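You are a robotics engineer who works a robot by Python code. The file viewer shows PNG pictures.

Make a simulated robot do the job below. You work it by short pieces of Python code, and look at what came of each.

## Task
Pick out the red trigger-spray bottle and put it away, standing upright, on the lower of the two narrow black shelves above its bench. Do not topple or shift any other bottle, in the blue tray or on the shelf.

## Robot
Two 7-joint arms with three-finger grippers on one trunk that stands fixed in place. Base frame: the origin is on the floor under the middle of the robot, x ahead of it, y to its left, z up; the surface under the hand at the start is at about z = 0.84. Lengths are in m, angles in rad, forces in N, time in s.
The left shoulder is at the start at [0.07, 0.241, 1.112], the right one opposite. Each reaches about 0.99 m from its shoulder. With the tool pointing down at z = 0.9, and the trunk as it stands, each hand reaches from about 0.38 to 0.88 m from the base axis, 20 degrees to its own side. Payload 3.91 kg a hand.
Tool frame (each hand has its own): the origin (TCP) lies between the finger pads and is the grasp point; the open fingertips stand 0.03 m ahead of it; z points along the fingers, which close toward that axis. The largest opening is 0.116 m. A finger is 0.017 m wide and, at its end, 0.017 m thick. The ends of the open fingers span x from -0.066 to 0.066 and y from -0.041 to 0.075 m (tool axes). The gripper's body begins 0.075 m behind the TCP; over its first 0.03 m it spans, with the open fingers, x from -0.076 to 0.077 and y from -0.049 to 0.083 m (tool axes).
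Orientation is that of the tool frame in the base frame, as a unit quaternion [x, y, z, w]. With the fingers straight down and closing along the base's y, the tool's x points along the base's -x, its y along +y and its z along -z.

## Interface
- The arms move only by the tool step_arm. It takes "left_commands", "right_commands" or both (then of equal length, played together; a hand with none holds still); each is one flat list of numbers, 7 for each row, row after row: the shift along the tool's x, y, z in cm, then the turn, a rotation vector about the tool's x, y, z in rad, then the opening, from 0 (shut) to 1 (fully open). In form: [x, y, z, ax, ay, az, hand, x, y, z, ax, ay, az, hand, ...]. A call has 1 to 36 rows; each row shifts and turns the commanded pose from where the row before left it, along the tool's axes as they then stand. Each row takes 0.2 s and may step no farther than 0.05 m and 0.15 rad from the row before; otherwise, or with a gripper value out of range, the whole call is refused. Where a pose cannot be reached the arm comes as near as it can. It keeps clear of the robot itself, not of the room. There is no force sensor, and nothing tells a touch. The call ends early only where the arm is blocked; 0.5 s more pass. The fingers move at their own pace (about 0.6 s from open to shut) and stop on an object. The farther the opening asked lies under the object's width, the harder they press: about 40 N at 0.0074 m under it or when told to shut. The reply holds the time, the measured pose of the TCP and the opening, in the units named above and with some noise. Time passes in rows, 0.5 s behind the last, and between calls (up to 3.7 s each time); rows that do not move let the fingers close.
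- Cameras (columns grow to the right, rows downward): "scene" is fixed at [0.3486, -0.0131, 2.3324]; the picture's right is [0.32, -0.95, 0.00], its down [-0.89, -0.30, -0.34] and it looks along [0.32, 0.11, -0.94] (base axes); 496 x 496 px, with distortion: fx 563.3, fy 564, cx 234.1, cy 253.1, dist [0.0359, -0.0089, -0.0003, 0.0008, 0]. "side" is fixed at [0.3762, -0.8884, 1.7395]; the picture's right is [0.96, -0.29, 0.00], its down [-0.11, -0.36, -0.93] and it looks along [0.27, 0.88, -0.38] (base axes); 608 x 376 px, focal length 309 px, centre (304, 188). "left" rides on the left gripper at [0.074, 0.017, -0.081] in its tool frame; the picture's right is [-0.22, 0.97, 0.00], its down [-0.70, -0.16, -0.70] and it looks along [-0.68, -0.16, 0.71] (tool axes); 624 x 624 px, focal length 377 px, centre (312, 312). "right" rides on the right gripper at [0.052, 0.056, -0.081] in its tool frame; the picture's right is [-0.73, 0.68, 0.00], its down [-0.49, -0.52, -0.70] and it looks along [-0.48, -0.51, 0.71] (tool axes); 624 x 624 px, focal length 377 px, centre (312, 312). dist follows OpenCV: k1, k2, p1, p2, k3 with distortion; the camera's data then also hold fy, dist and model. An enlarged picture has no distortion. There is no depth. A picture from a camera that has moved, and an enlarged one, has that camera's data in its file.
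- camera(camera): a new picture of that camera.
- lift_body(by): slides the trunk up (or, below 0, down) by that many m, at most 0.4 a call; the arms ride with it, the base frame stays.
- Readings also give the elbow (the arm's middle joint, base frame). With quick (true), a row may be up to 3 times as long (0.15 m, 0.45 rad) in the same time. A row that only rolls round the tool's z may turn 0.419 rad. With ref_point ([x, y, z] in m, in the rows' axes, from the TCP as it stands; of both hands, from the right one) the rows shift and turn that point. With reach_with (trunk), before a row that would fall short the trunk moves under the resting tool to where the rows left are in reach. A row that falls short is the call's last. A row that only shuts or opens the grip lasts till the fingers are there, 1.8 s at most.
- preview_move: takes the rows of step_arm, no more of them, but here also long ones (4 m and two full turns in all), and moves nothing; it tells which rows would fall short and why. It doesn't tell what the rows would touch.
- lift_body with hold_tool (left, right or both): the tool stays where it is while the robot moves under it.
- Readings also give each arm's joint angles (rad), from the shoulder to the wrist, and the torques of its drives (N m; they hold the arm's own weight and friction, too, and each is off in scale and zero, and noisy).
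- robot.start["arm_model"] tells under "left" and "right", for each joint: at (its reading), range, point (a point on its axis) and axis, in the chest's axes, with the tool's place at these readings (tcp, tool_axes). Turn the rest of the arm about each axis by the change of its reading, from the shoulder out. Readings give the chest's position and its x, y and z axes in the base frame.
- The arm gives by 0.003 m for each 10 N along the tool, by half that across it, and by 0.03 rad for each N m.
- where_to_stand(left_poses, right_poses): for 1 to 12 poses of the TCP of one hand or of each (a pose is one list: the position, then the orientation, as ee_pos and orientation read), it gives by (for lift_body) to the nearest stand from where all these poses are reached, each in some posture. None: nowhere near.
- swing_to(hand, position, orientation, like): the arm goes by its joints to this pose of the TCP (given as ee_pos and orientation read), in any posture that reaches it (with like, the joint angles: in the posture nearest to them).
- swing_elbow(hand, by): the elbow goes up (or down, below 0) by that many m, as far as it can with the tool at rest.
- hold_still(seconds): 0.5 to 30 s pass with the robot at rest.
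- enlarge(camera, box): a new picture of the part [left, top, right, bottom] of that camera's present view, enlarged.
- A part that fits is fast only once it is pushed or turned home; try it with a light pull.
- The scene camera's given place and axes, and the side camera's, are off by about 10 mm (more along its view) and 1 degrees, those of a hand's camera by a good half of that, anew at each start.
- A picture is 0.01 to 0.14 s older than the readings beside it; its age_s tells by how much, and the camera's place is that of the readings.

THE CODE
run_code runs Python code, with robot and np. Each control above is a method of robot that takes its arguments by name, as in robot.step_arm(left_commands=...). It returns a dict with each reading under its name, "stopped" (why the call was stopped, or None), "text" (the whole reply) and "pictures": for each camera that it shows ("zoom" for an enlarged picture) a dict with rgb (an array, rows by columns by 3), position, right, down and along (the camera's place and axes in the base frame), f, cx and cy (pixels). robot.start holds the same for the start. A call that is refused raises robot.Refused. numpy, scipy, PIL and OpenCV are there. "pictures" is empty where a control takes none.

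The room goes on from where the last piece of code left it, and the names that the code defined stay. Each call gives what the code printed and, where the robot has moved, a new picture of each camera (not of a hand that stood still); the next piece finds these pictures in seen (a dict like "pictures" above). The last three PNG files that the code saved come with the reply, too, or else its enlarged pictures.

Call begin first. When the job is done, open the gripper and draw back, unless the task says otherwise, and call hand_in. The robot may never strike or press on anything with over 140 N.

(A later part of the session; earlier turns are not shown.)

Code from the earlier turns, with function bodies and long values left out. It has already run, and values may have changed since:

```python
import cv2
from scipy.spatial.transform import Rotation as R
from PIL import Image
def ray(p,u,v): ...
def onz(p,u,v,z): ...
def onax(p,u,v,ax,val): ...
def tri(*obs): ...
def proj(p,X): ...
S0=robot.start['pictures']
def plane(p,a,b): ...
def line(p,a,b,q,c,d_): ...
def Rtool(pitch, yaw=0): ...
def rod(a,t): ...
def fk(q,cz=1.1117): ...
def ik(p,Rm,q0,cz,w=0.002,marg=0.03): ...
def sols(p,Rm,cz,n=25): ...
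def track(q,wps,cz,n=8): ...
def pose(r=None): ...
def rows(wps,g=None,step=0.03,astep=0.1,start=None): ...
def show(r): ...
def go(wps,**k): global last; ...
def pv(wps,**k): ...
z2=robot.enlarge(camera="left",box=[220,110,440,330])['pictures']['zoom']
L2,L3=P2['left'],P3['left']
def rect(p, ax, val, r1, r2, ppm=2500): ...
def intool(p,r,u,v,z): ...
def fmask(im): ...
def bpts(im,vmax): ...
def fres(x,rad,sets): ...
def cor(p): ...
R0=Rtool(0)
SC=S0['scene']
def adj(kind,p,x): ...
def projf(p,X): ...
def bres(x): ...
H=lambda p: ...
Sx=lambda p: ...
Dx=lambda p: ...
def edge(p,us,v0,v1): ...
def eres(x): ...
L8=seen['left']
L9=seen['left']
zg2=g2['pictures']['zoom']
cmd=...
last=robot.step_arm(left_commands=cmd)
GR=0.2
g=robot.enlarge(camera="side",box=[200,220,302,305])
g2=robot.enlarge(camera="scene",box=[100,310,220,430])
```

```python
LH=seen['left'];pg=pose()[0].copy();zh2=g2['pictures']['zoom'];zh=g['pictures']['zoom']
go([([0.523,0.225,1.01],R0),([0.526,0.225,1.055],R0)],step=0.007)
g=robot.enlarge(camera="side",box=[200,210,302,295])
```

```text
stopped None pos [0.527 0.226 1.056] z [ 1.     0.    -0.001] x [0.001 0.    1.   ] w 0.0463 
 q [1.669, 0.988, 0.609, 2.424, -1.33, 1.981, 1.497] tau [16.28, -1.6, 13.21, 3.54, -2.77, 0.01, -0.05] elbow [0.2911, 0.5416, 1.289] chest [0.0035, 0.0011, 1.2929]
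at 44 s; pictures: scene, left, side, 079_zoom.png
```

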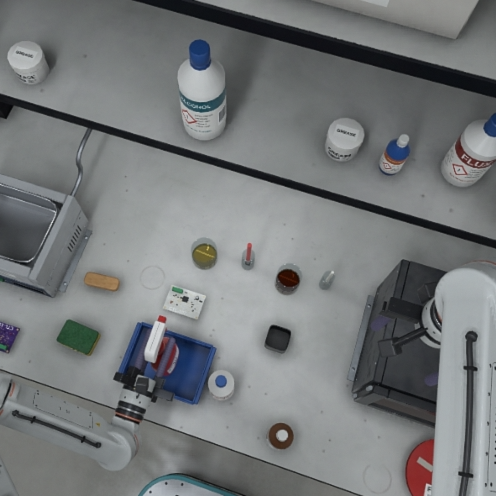

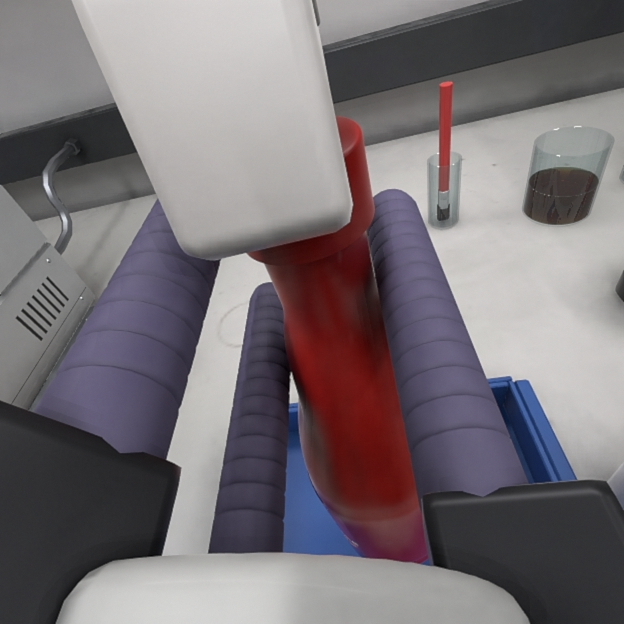

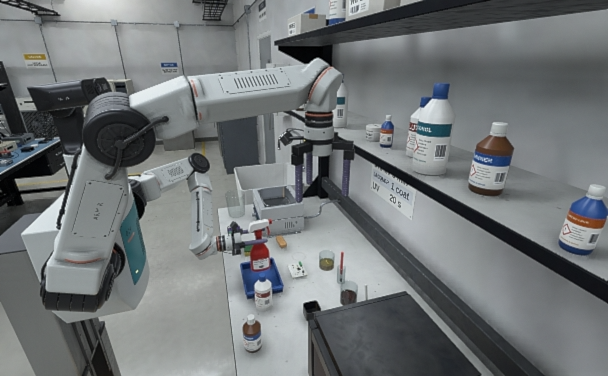

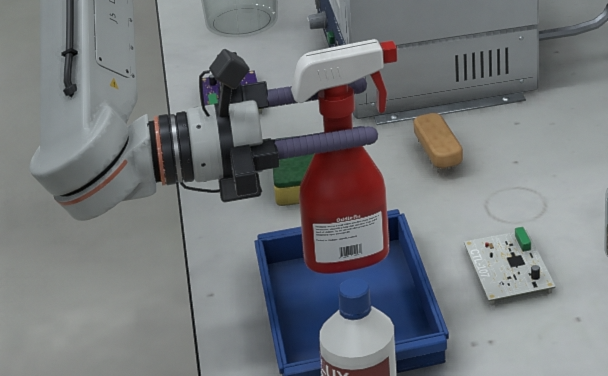

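```python
W=[([0.55,0.23,1.10],R0),([0.61,0.26,1.17],R0),([0.66,0.32,1.30],R0)]
pv(W,step=0.015)
go(W,step=0.015)
print(proj(Dx(S0['side']),pose()[0]))
u,v=proj(Dx(S0['side']),pose()[0])
g=robot.enlarge(camera="side",box=[int(u-70),int(v-35),int(u+60),int(v+45)])
u,v=proj(Sx(SC),pose()[0])
g2=robot.enlarge(camera="scene",box=[int(u-55),int(v-55),int(u+55),int(v+55)])
```

```text
every row is in reach
stopped None pos [0.66  0.321 1.297] z [ 1.     0.001 -0.001] x [0.001 0.001 1.   ] w 0.0463 
 q [2.389, 1.344, 0.724, 2.309, -0.305, 1.045, 1.475] tau [17.35, -11.38, 20.34, -4.43, -2.28, -0.1, -0.15] elbow [0.1565, 0.5974, 1.3536] chest [0.0049, 0.0014, 1.2915]
[282.8 171.3]
at 49 s; pictures: scene, left, side, 083_zoom.png, 084_zoom.png
```

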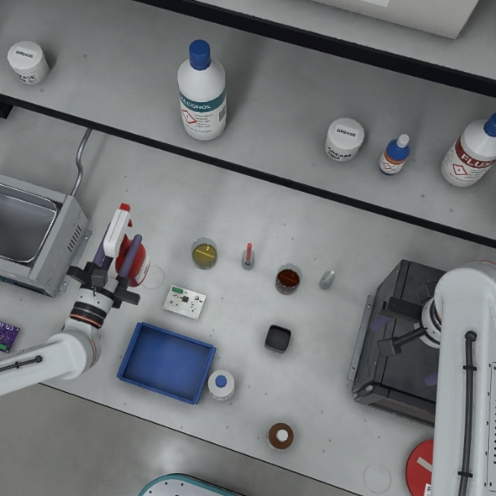

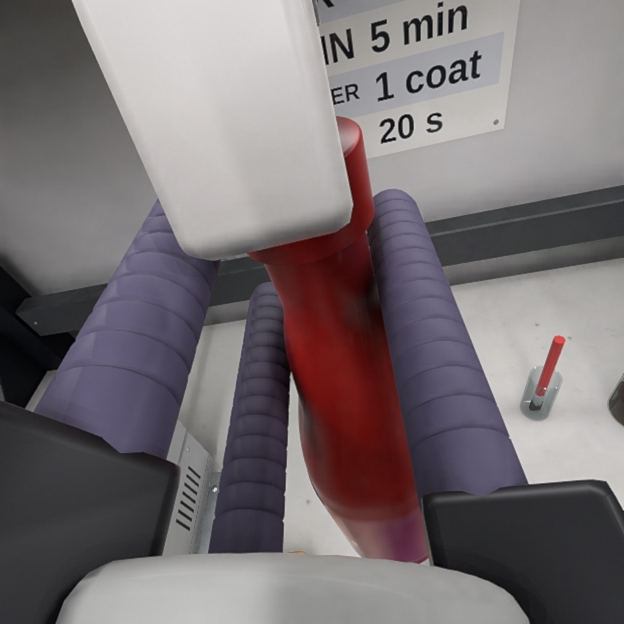

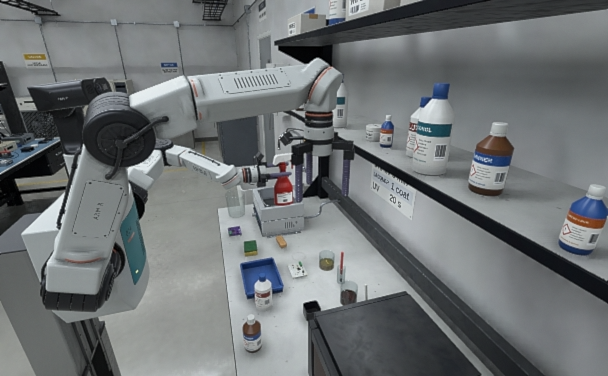

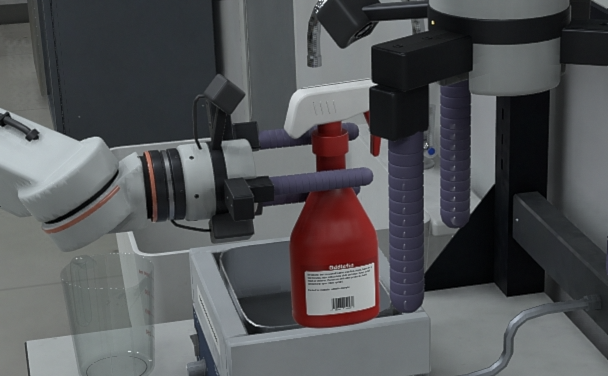

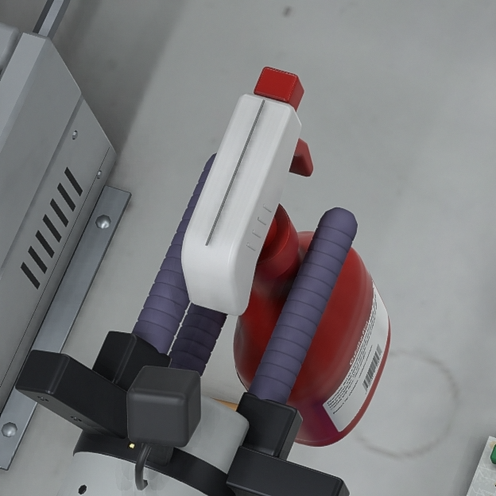

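```python
def shift(a,b,box,pad=14):
    l,t,r_,bt=box;A=cv2.resize(a['rgb'][t:bt,l:r_],None,fx=4,fy=4,interpolation=cv2.INTER_CUBIC);B=cv2.resize(b['rgb'][t-pad:bt+pad,l-pad:r_+pad],None,fx=4,fy=4,interpolation=cv2.INTER_CUBIC)
    m=cv2.matchTemplate(B,A,cv2.TM_CCOEFF_NORMED);j,i=np.unravel_index(m.argmax(),m.shape);return np.array([i/4-pad,j/4-pad]),m.max()
for nm,box,z in (('nozzle',(250,56,292,110),1.064),('label',(282,240,310,284),0.86),('tray',(440,130,480,180),0.868)):
    sft,sc=shift(zg2,zh2,box);c_=np.array([(box[0]+box[2])/2,(box[1]+box[3])/2])
    print(nm,sft,sc,(onz(Sx(zg2),*(c_+sft),z)-onz(Sx(zg2),*c_,z))*1000)
p_=pose()[0];zs=g['pictures']['zoom']
print(p_,'near bottom',onax(Dx(zs),340,327,1,p_[1]-0.012-0.023)-p_,'cam top',onax(Dx(zs),220,74,1,p_[1]-0.02)-p_,'tip',onax(Dx(zs),373,176,1,p_[1]-0.0316)-p_)
print('base ends',onax(Dx(zs),294,314,1,p_[1]-0.012)-p_,onax(Dx(zs),380,308,1,p_[1]-0.012)-p_,'body',onax(Dx(zs),290,243,1,p_[1]-0.011)-p_,onax(Dx(zs),378,238,1,p_[1]-0.011)-p_,'collar',onax(Dx(zs),313,141,1,p_[1]-0.009)-p_,onax(Dx(zs),348,139,1,p_[1]-0.009)-p_)
Image.fromarray(rect(Dx(zs),1,p_[1]-0.011,(0.53,0.74),(1.11,1.42))).save('r.png')
```

```text
nozzle [-6.5  -1.25] 0.98521686 [-0.485  3.655  0.   ]
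label [4. 1.] 0.90823984 [ 0.214 -2.586  0.   ]
tray [0.5 0. ] 0.9956964 [ 0.1   -0.299  0.   ]
[0.66  0.321 1.297] near bottom [-0.004 -0.035 -0.147] cam top [-0.1   -0.02   0.101] tip [ 0.031 -0.032 -0.002]
base ends [-0.042 -0.012 -0.138] [ 0.041 -0.012 -0.144] body [-0.043 -0.011 -0.067] [ 0.04  -0.011 -0.072] collar [-0.018 -0.009  0.029] [ 0.014 -0.009  0.027]
at 49 s; pictures: r.png
```

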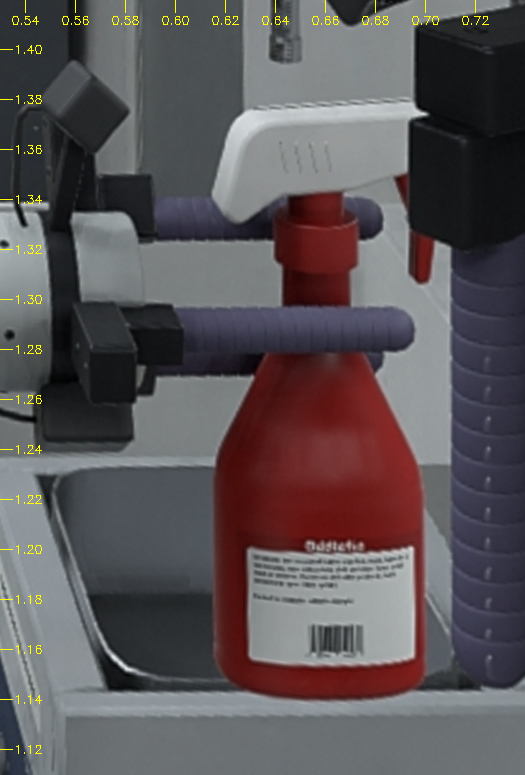

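```python
R1=R.from_euler('x',1.75,degrees=True)*R0
W=[([0.68,0.37,1.48],R1),([0.69,0.378,1.672],R1)]
pv(W+[([0.885,0.378,1.672],R1),([0.885,0.378,1.64],R1)],step=0.02)
go(W,step=0.016)
g=robot.enlarge(camera="side",box=[250,35,380,140])
```

```text
every row is in reach
stopped None pos [0.692 0.375 1.672] z [ 1.    -0.003 -0.   ] x [-0.    -0.025  1.   ] w 0.0463 
 q [2.698, 1.052, 1.114, 1.649, 0.935, 0.899, 0.559] tau [17.54, -12.89, 17.45, -9.02, -1.62, -1.5, -0.12] elbow [0.1732, 0.5457, 1.4734] chest [0.0052, 0.0011, 1.2906]
at 55 s; pictures: scene, left, side, 088_zoom.png
```

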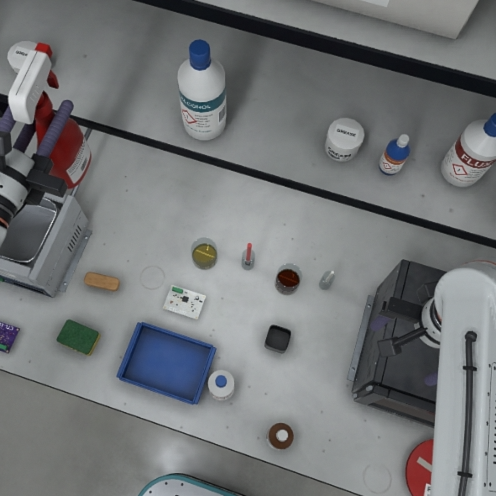

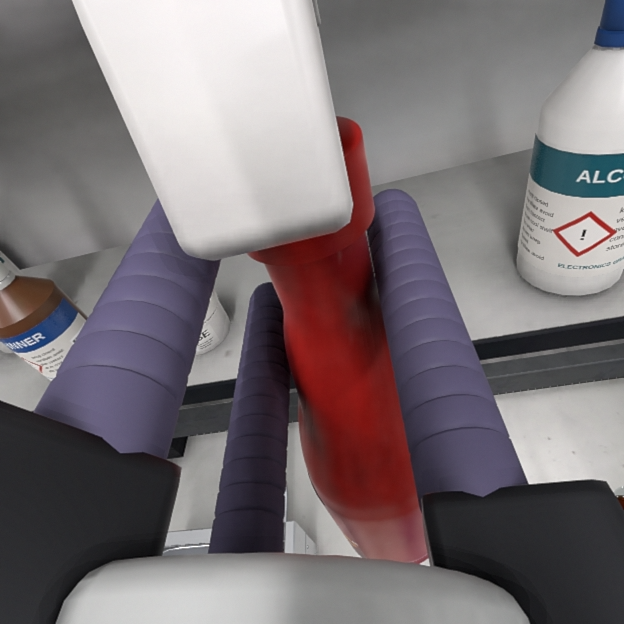

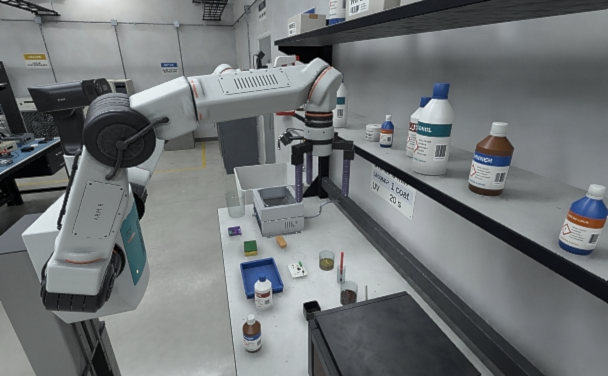

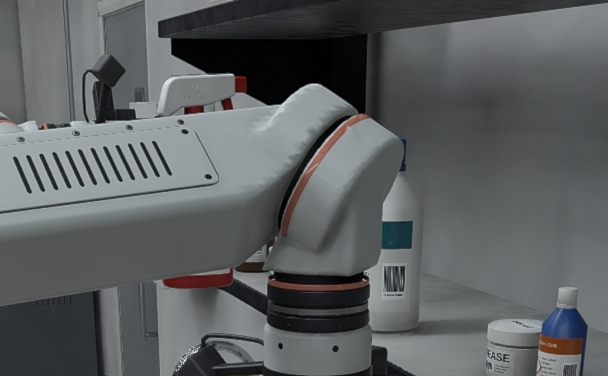

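```python
cmd=[0,0,2.0,0,0,0,1.0]*9
print(robot.preview_move(right_commands=cmd)['text'])
last=robot.step_arm(right_commands=cmd);show(last);print(last['right_ee_pos'],last['right_elbow'])
g=robot.enlarge(camera="side",box=[250,35,380,140])
```

```text
every row is in reach
stopped None pos [0.692 0.376 1.671] z [ 1.    -0.001 -0.   ] x [-0.    -0.027  1.   ] w 0.0463 
 q [2.697, 1.056, 1.112, 1.656, 0.93, 0.897, 0.564] tau [18.15, -12.9, 18.12, -9.05, -1.54, -1.32, -0.14] elbow [0.1723, 0.5519, 1.4734] chest [0.0057, 0.0016, 1.2922]
[0.612, -0.2414, 1.2819] [0.2365, -0.3106, 1.6193]
at 58 s; pictures: scene, right, side, 092_zoom.png
```

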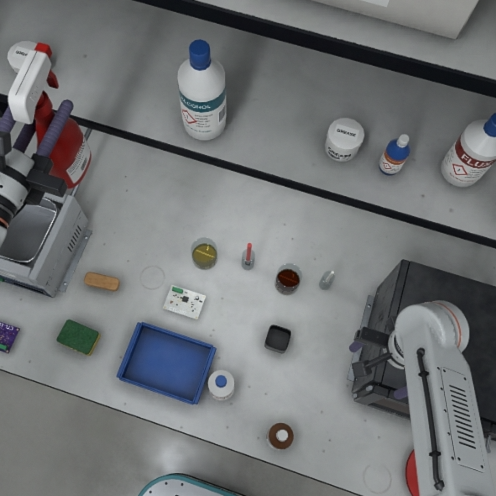

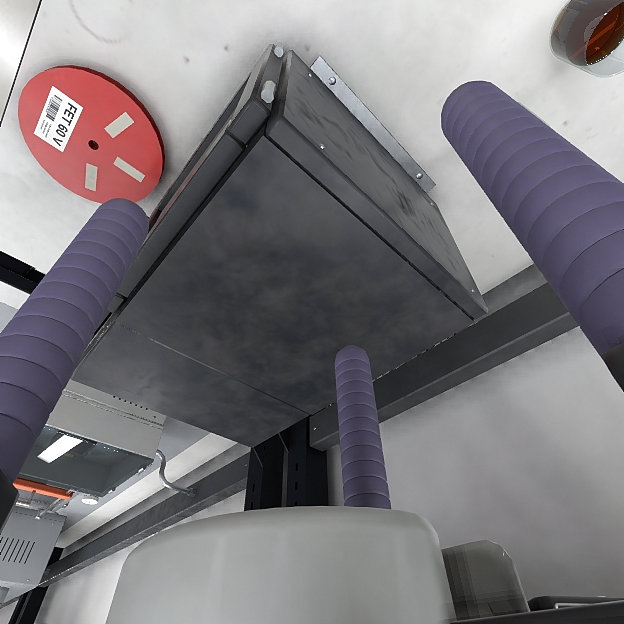

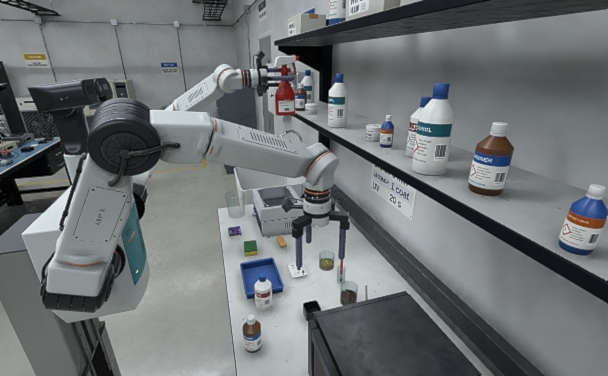

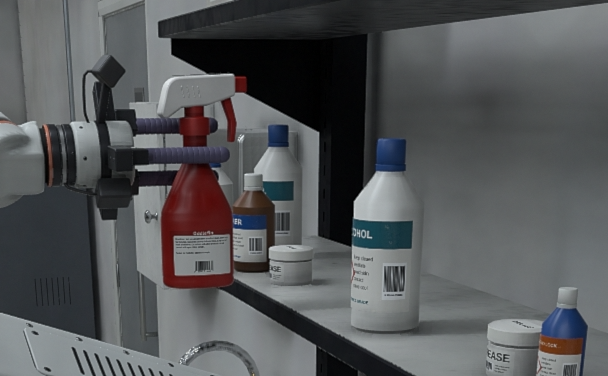

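```python
zs=g['pictures']['zoom'];p_=pose()[0]
print('bottom',onax(Dx(zs),200,288,1,p_[1]-0.032),'cam top',onax(Dx(zs),108,55,1,p_[1]-0.02),'alc base',onax(Dx(zs),385,332,1,0.2-0.03))
go([([0.80,0.378,1.671],R1),([0.878,0.378,1.668],R1)],step=0.012)
g=robot.enlarge(camera="side",box=[270,45,380,135])
g2=robot.enlarge(camera="scene",box=[0,0,200,200])
```

```text
bottom [0.684 0.344 1.528] cam top [0.594 0.356 1.77 ] alc base [0.839 0.17  1.503]
stopped None pos [0.876 0.379 1.668] z [ 1.    -0.001 -0.003] x [ 0.003 -0.035  0.999] w 0.0463 
 q [2.34, 0.67, 1.19, 0.976, 1.237, 0.586, 0.361] tau [25.25, -8.26, 16.05, -8.1, -0.54, -1.6, -0.11] elbow [0.2986, 0.4493, 1.4987] chest [0.0062, 0.0018, 1.2924]
at 62 s; pictures: scene, left, side, 095_zoom.png, 096_zoom.png
```

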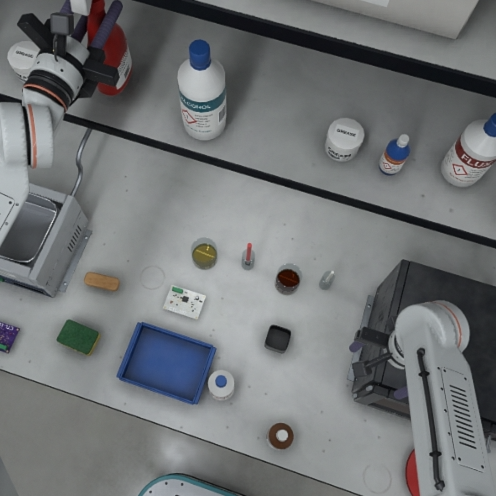

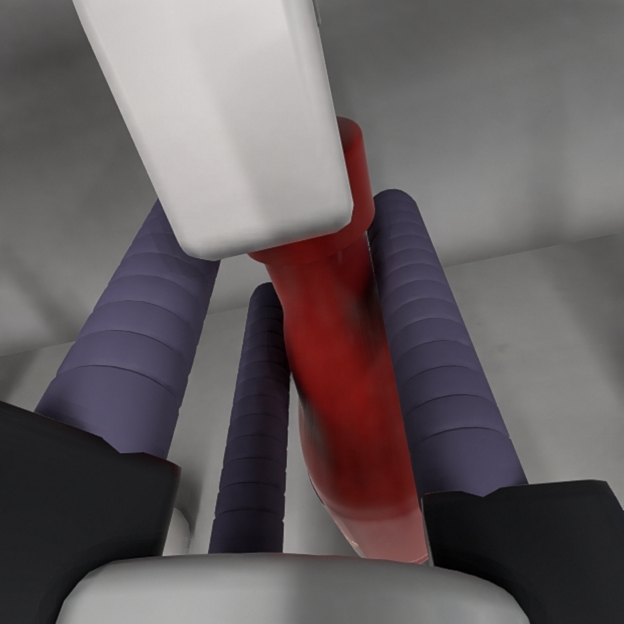

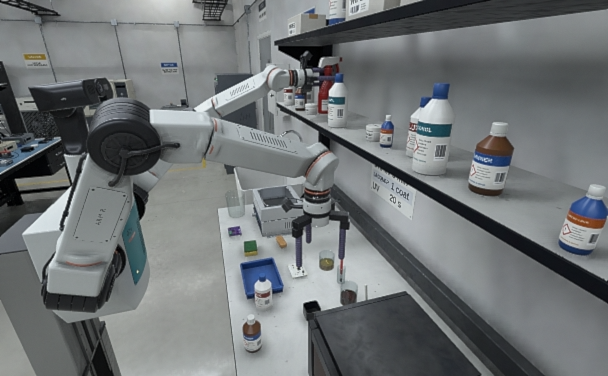

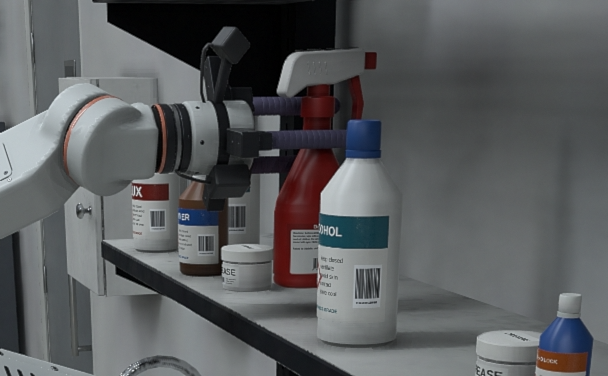

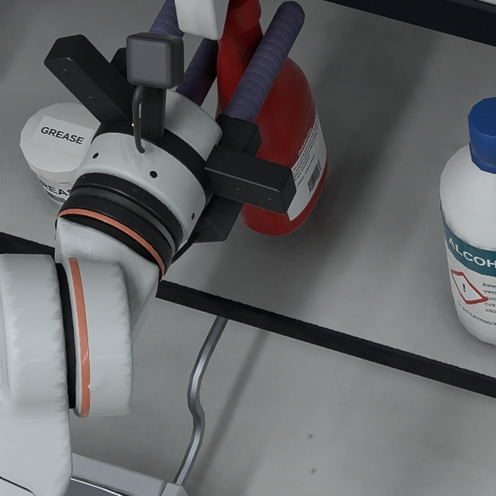

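```python
LB=seen['left']
def down(mm,n=1):
    global last
    d=pose()[1].inv().apply([0,0,-mm/10/n])
    last=robot.step_arm(left_commands=[float(x) for x in (list(d)+[0,0,0,GR])*n])
    L=robot.camera(camera='left')['pictures']['left']
    print(last['stopped'],np.array(last['left_ee_pos'])*1000,pose()[1].as_matrix()[:,2],last['left_joint torques'],last['left_width'],shift(LB,L,(230,215,350,275))[0])
    return last['left_joint torques']
down(12,3)
for i in range(7):
    t=down(2)
    if abs(t[5])<0.9: break
g=robot.enlarge(camera="side",box=[300,85,362,135])
```

```text
None [ 877.   379.4 1656.6] [ 1.    -0.001 -0.003] [25.95, -8.35, 16.03, -7.69, -0.61, -1.53, -0.15] 0.0463 [0. 0.]
None [ 874.8  378.8 1654.1] [ 1.    -0.004 -0.003] [26.01, -7.98, 16.51, -7.99, -0.82, -1.64, -0.13] 0.0463 [0. 0.]
None [ 876.7  378.6 1652.6] [ 1.    -0.003 -0.003] [25.53, -8.08, 16.59, -7.91, -0.7, -1.53, -0.16] 0.0463 [0. 0.]
None [ 877.5  378.6 1650.5] [ 1.     0.    -0.003] [25.37, -8.2, 16.89, -7.78, -0.75, -1.53, -0.12] 0.0463 [0.   0.25]
None [ 875.7  378.1 1648.6] [ 1.    -0.003 -0.003] [25.43, -8.67, 16.93, -8.29, -0.67, -1.5, -0.16] 0.0463 [0.   0.25]
None [ 876.2  377.8 1645.9] [ 1.    -0.003 -0.003] [25.39, -8.24, 16.77, -8.33, -0.68, -1.53, -0.16] 0.0463 [0.   0.25]
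None [ 876.3  378.8 1643.8] [ 1.    -0.001 -0.003] [25.23, -8.5, 16.83, -8.27, -0.75, -1.49, -0.15] 0.0463 [0.   0.25]
None [ 875.9  378.7 1643.5] [ 1.    -0.004 -0.   ] [23.8, -8.33, 15.68, -7.62, -0.59, -1.19, -0.09] 0.0463 [0.   0.25]
at 67 s; pictures: scene, left, side, 114_zoom.png
```

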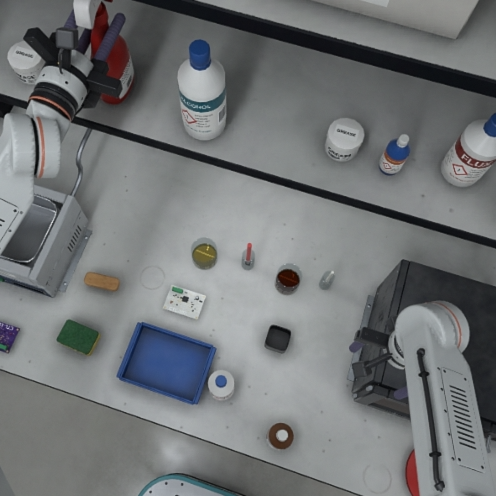

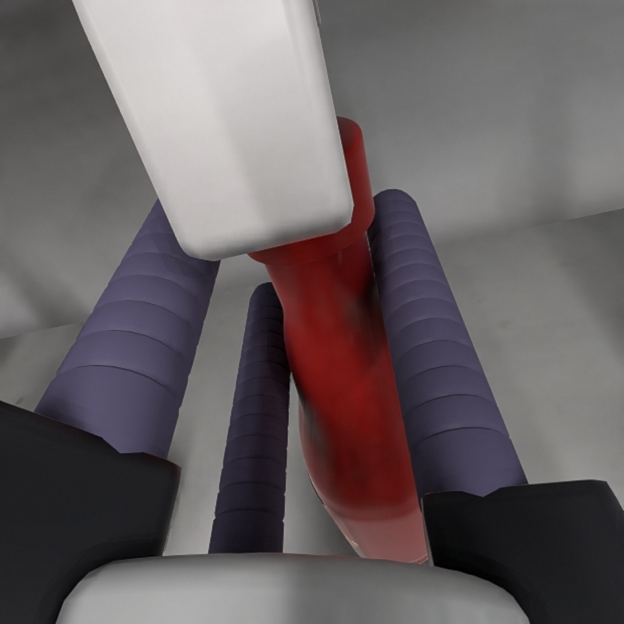

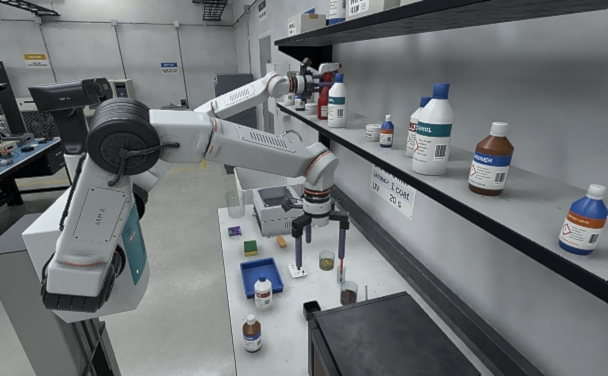

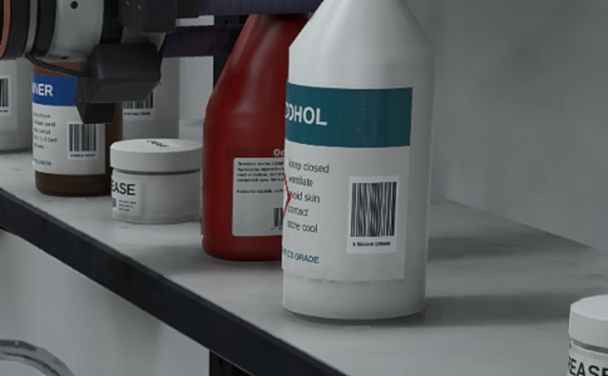

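```python
t=down(2)
if abs(t[5])>0.9: t=down(1.5)
```

```text
None [ 874.8  378.4 1644.6] [ 1.    -0.001  0.003] [21.04, -8.47, 13.17, -6.15, -0.21, -0.63, -0.02] 0.0463 [0.   0.25]
at 68 s; pictures: scene, left, side
```

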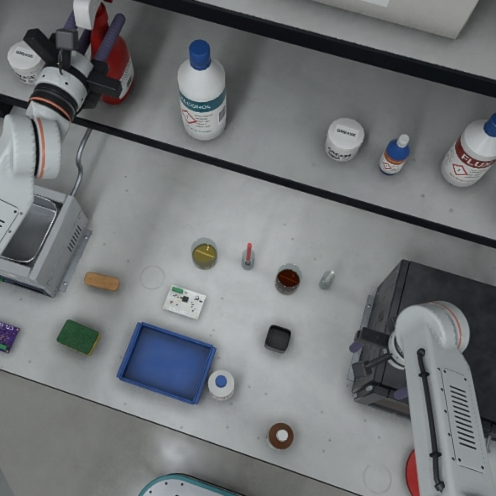

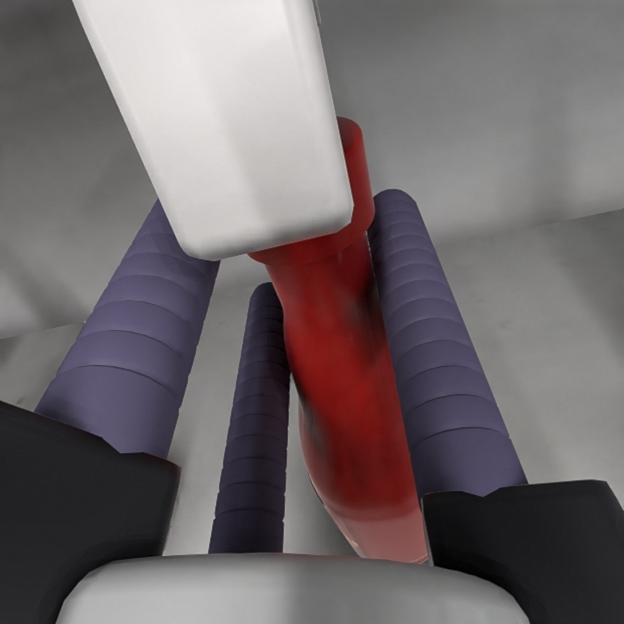

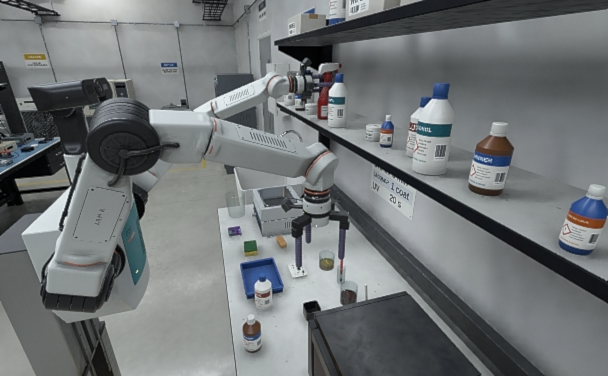

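```python
cmd=[]
for o in (0.34,0.38,0.42,0.46,0.52,0.6,0.75,0.9,1.0): cmd+=[0,0,0,0,0,0,o]
last=robot.step_arm(left_commands=cmd);show(last);GR=1.0
g=robot.enlarge(camera="side",box=[270,45,380,135])
```

```text
stopped None pos [0.877 0.378 1.64 ] z [ 1.     0.    -0.001] x [ 0.001 -0.031  1.   ] w 0.116 
 q [2.332, 0.717, 1.166, 1.068, 1.133, 0.557, 0.496] tau [22.35, -8.5, 14.18, -7.2, -0.48, -0.81, -0.12] elbow [0.2935, 0.4625, 1.4885] chest [0.0052, 0.0006, 1.2925]
at 71 s; pictures: scene, left, side, 120_zoom.png
```

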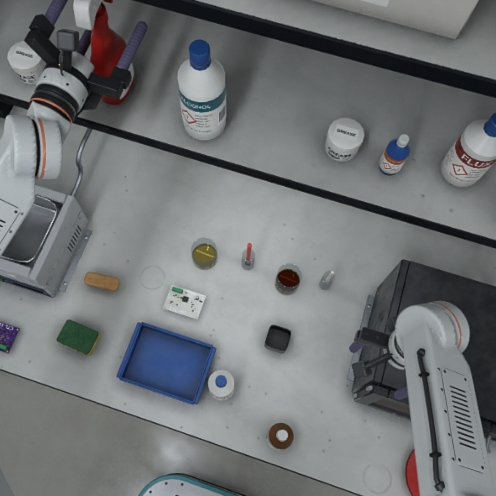

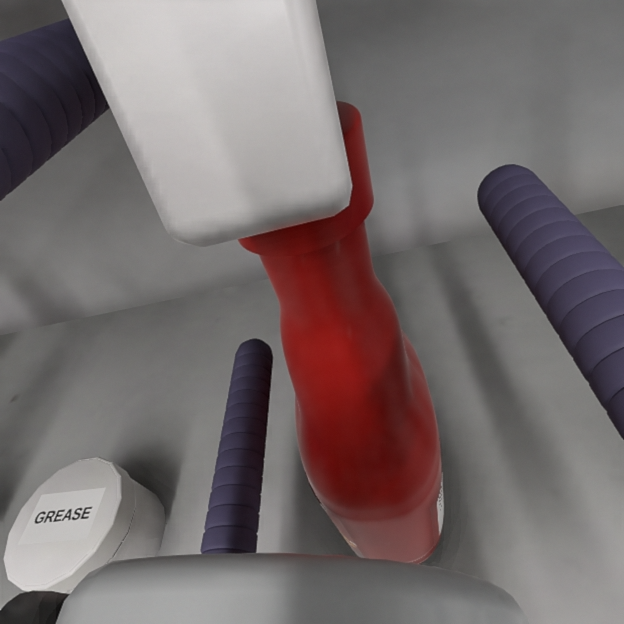

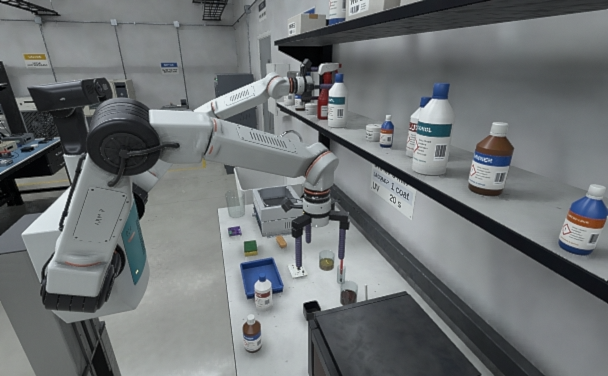

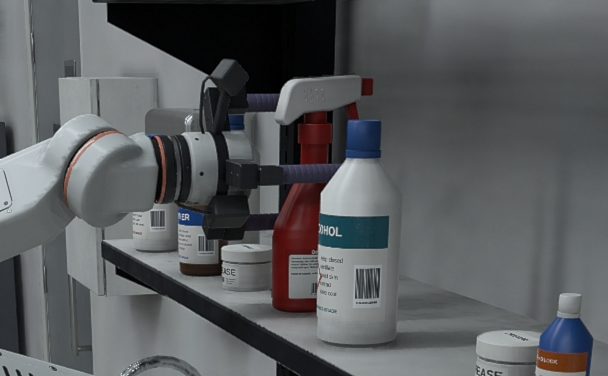

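```python
go([([0.870,0.385,1.648],R1),([0.78,0.385,1.65],R1)],step=0.008)
go([([0.66,0.37,1.66],R0)],step=0.02)
last=robot.hold_still(seconds=2)
g=robot.enlarge(camera="side",box=[270,45,380,135])
g2=robot.enlarge(camera="scene",box=[0,0,240,240])
```

```text
stopped None pos [0.778 0.385 1.651] z [ 1.    -0.003 -0.   ] x [-0.    -0.031  1.   ] w 0.116 
 q [2.524, 0.93, 1.122, 1.433, 0.967, 0.717, 0.593] tau [18.15, -11.69, 15.7, -7.57, -0.54, -0.69, -0.2] elbow [0.2205, 0.5219, 1.483] chest [0.0046, 0.0008, 1.2925]
stopped None pos [0.661 0.371 1.66 ] z [ 1.    -0.003  0.   ] x [-0.  0.  1.] w 0.116 
 q [2.69, 1.127, 1.176, 1.768, 0.86, 0.99, 0.588] tau [14.05, -13.47, 14.56, -8.13, -0.83, -0.76, -0.19] elbow [0.1623, 0.5595, 1.4521] chest [0.0043, 0.0009, 1.2924]
at 79 s; pictures: scene, left, side, 125_zoom.png, 126_zoom.png
```

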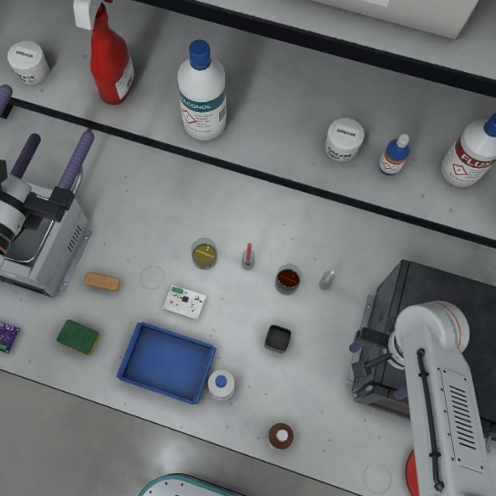

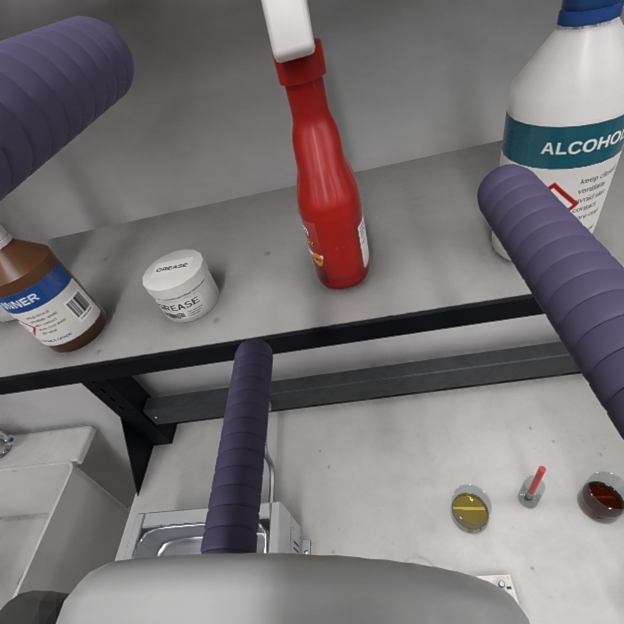

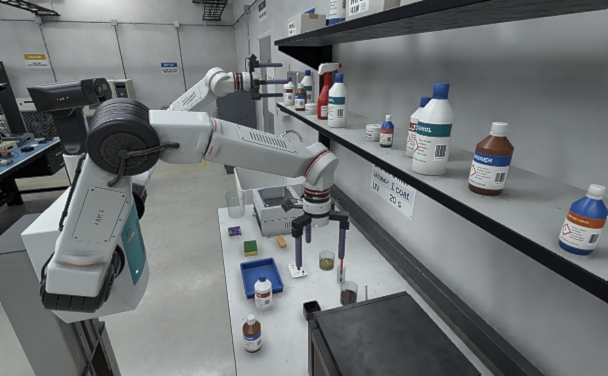

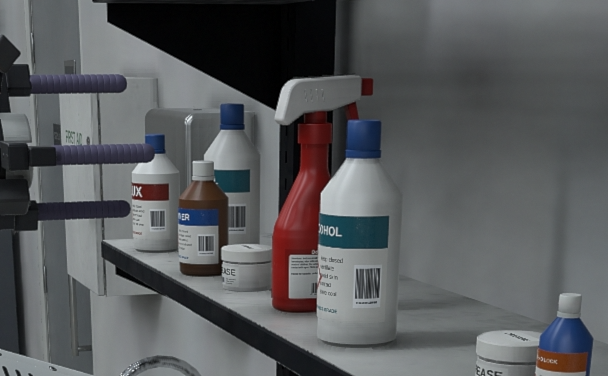

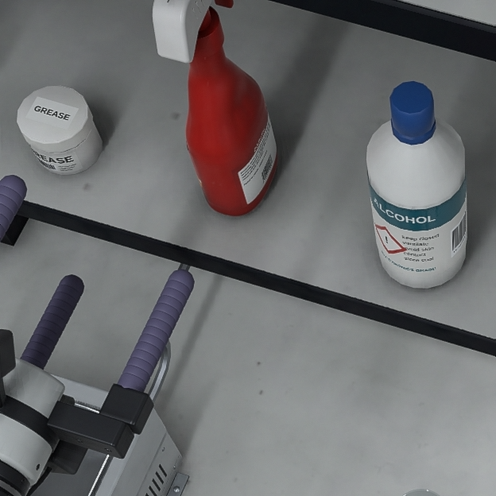

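```python
N=seen['scene']
for nm,box in dict(grease=(8,40,50,86),alc=(176,38,228,142),grease2=(324,116,366,164),small=(378,133,412,177),flux=(440,125,488,188),white=(207,369,236,402),brown=(266,421,296,450),tray=(180,335,216,400),pcb=(163,285,207,320)).items():
    print(nm,shift(SC,N,box,pad=6))
print('base near edge',onz(H(seen['left']),343,289,1.497))
```

```text
grease (array([0., 0.]), np.float32(0.9969386))
alc (array([0., 0.]), np.float32(0.99482906))
grease2 (array([0., 0.]), np.float32(0.9992848))
small (array([0., 0.]), np.float32(0.99917144))
flux (array([0., 0.]), np.float32(0.9993841))
white (array([0., 0.]), np.float32(0.99540514))
brown (array([0., 0.]), np.float32(0.9970129))
tray (array([0.25, 0.  ]), np.float32(0.89965785))
pcb (array([0., 0.]), np.float32(0.87135255))
base near edge [0.837 0.371 1.497]
at 79 s; pictures: none, as the robot has not moved
```

Request:
hand_in()

```text
Handed in.
```

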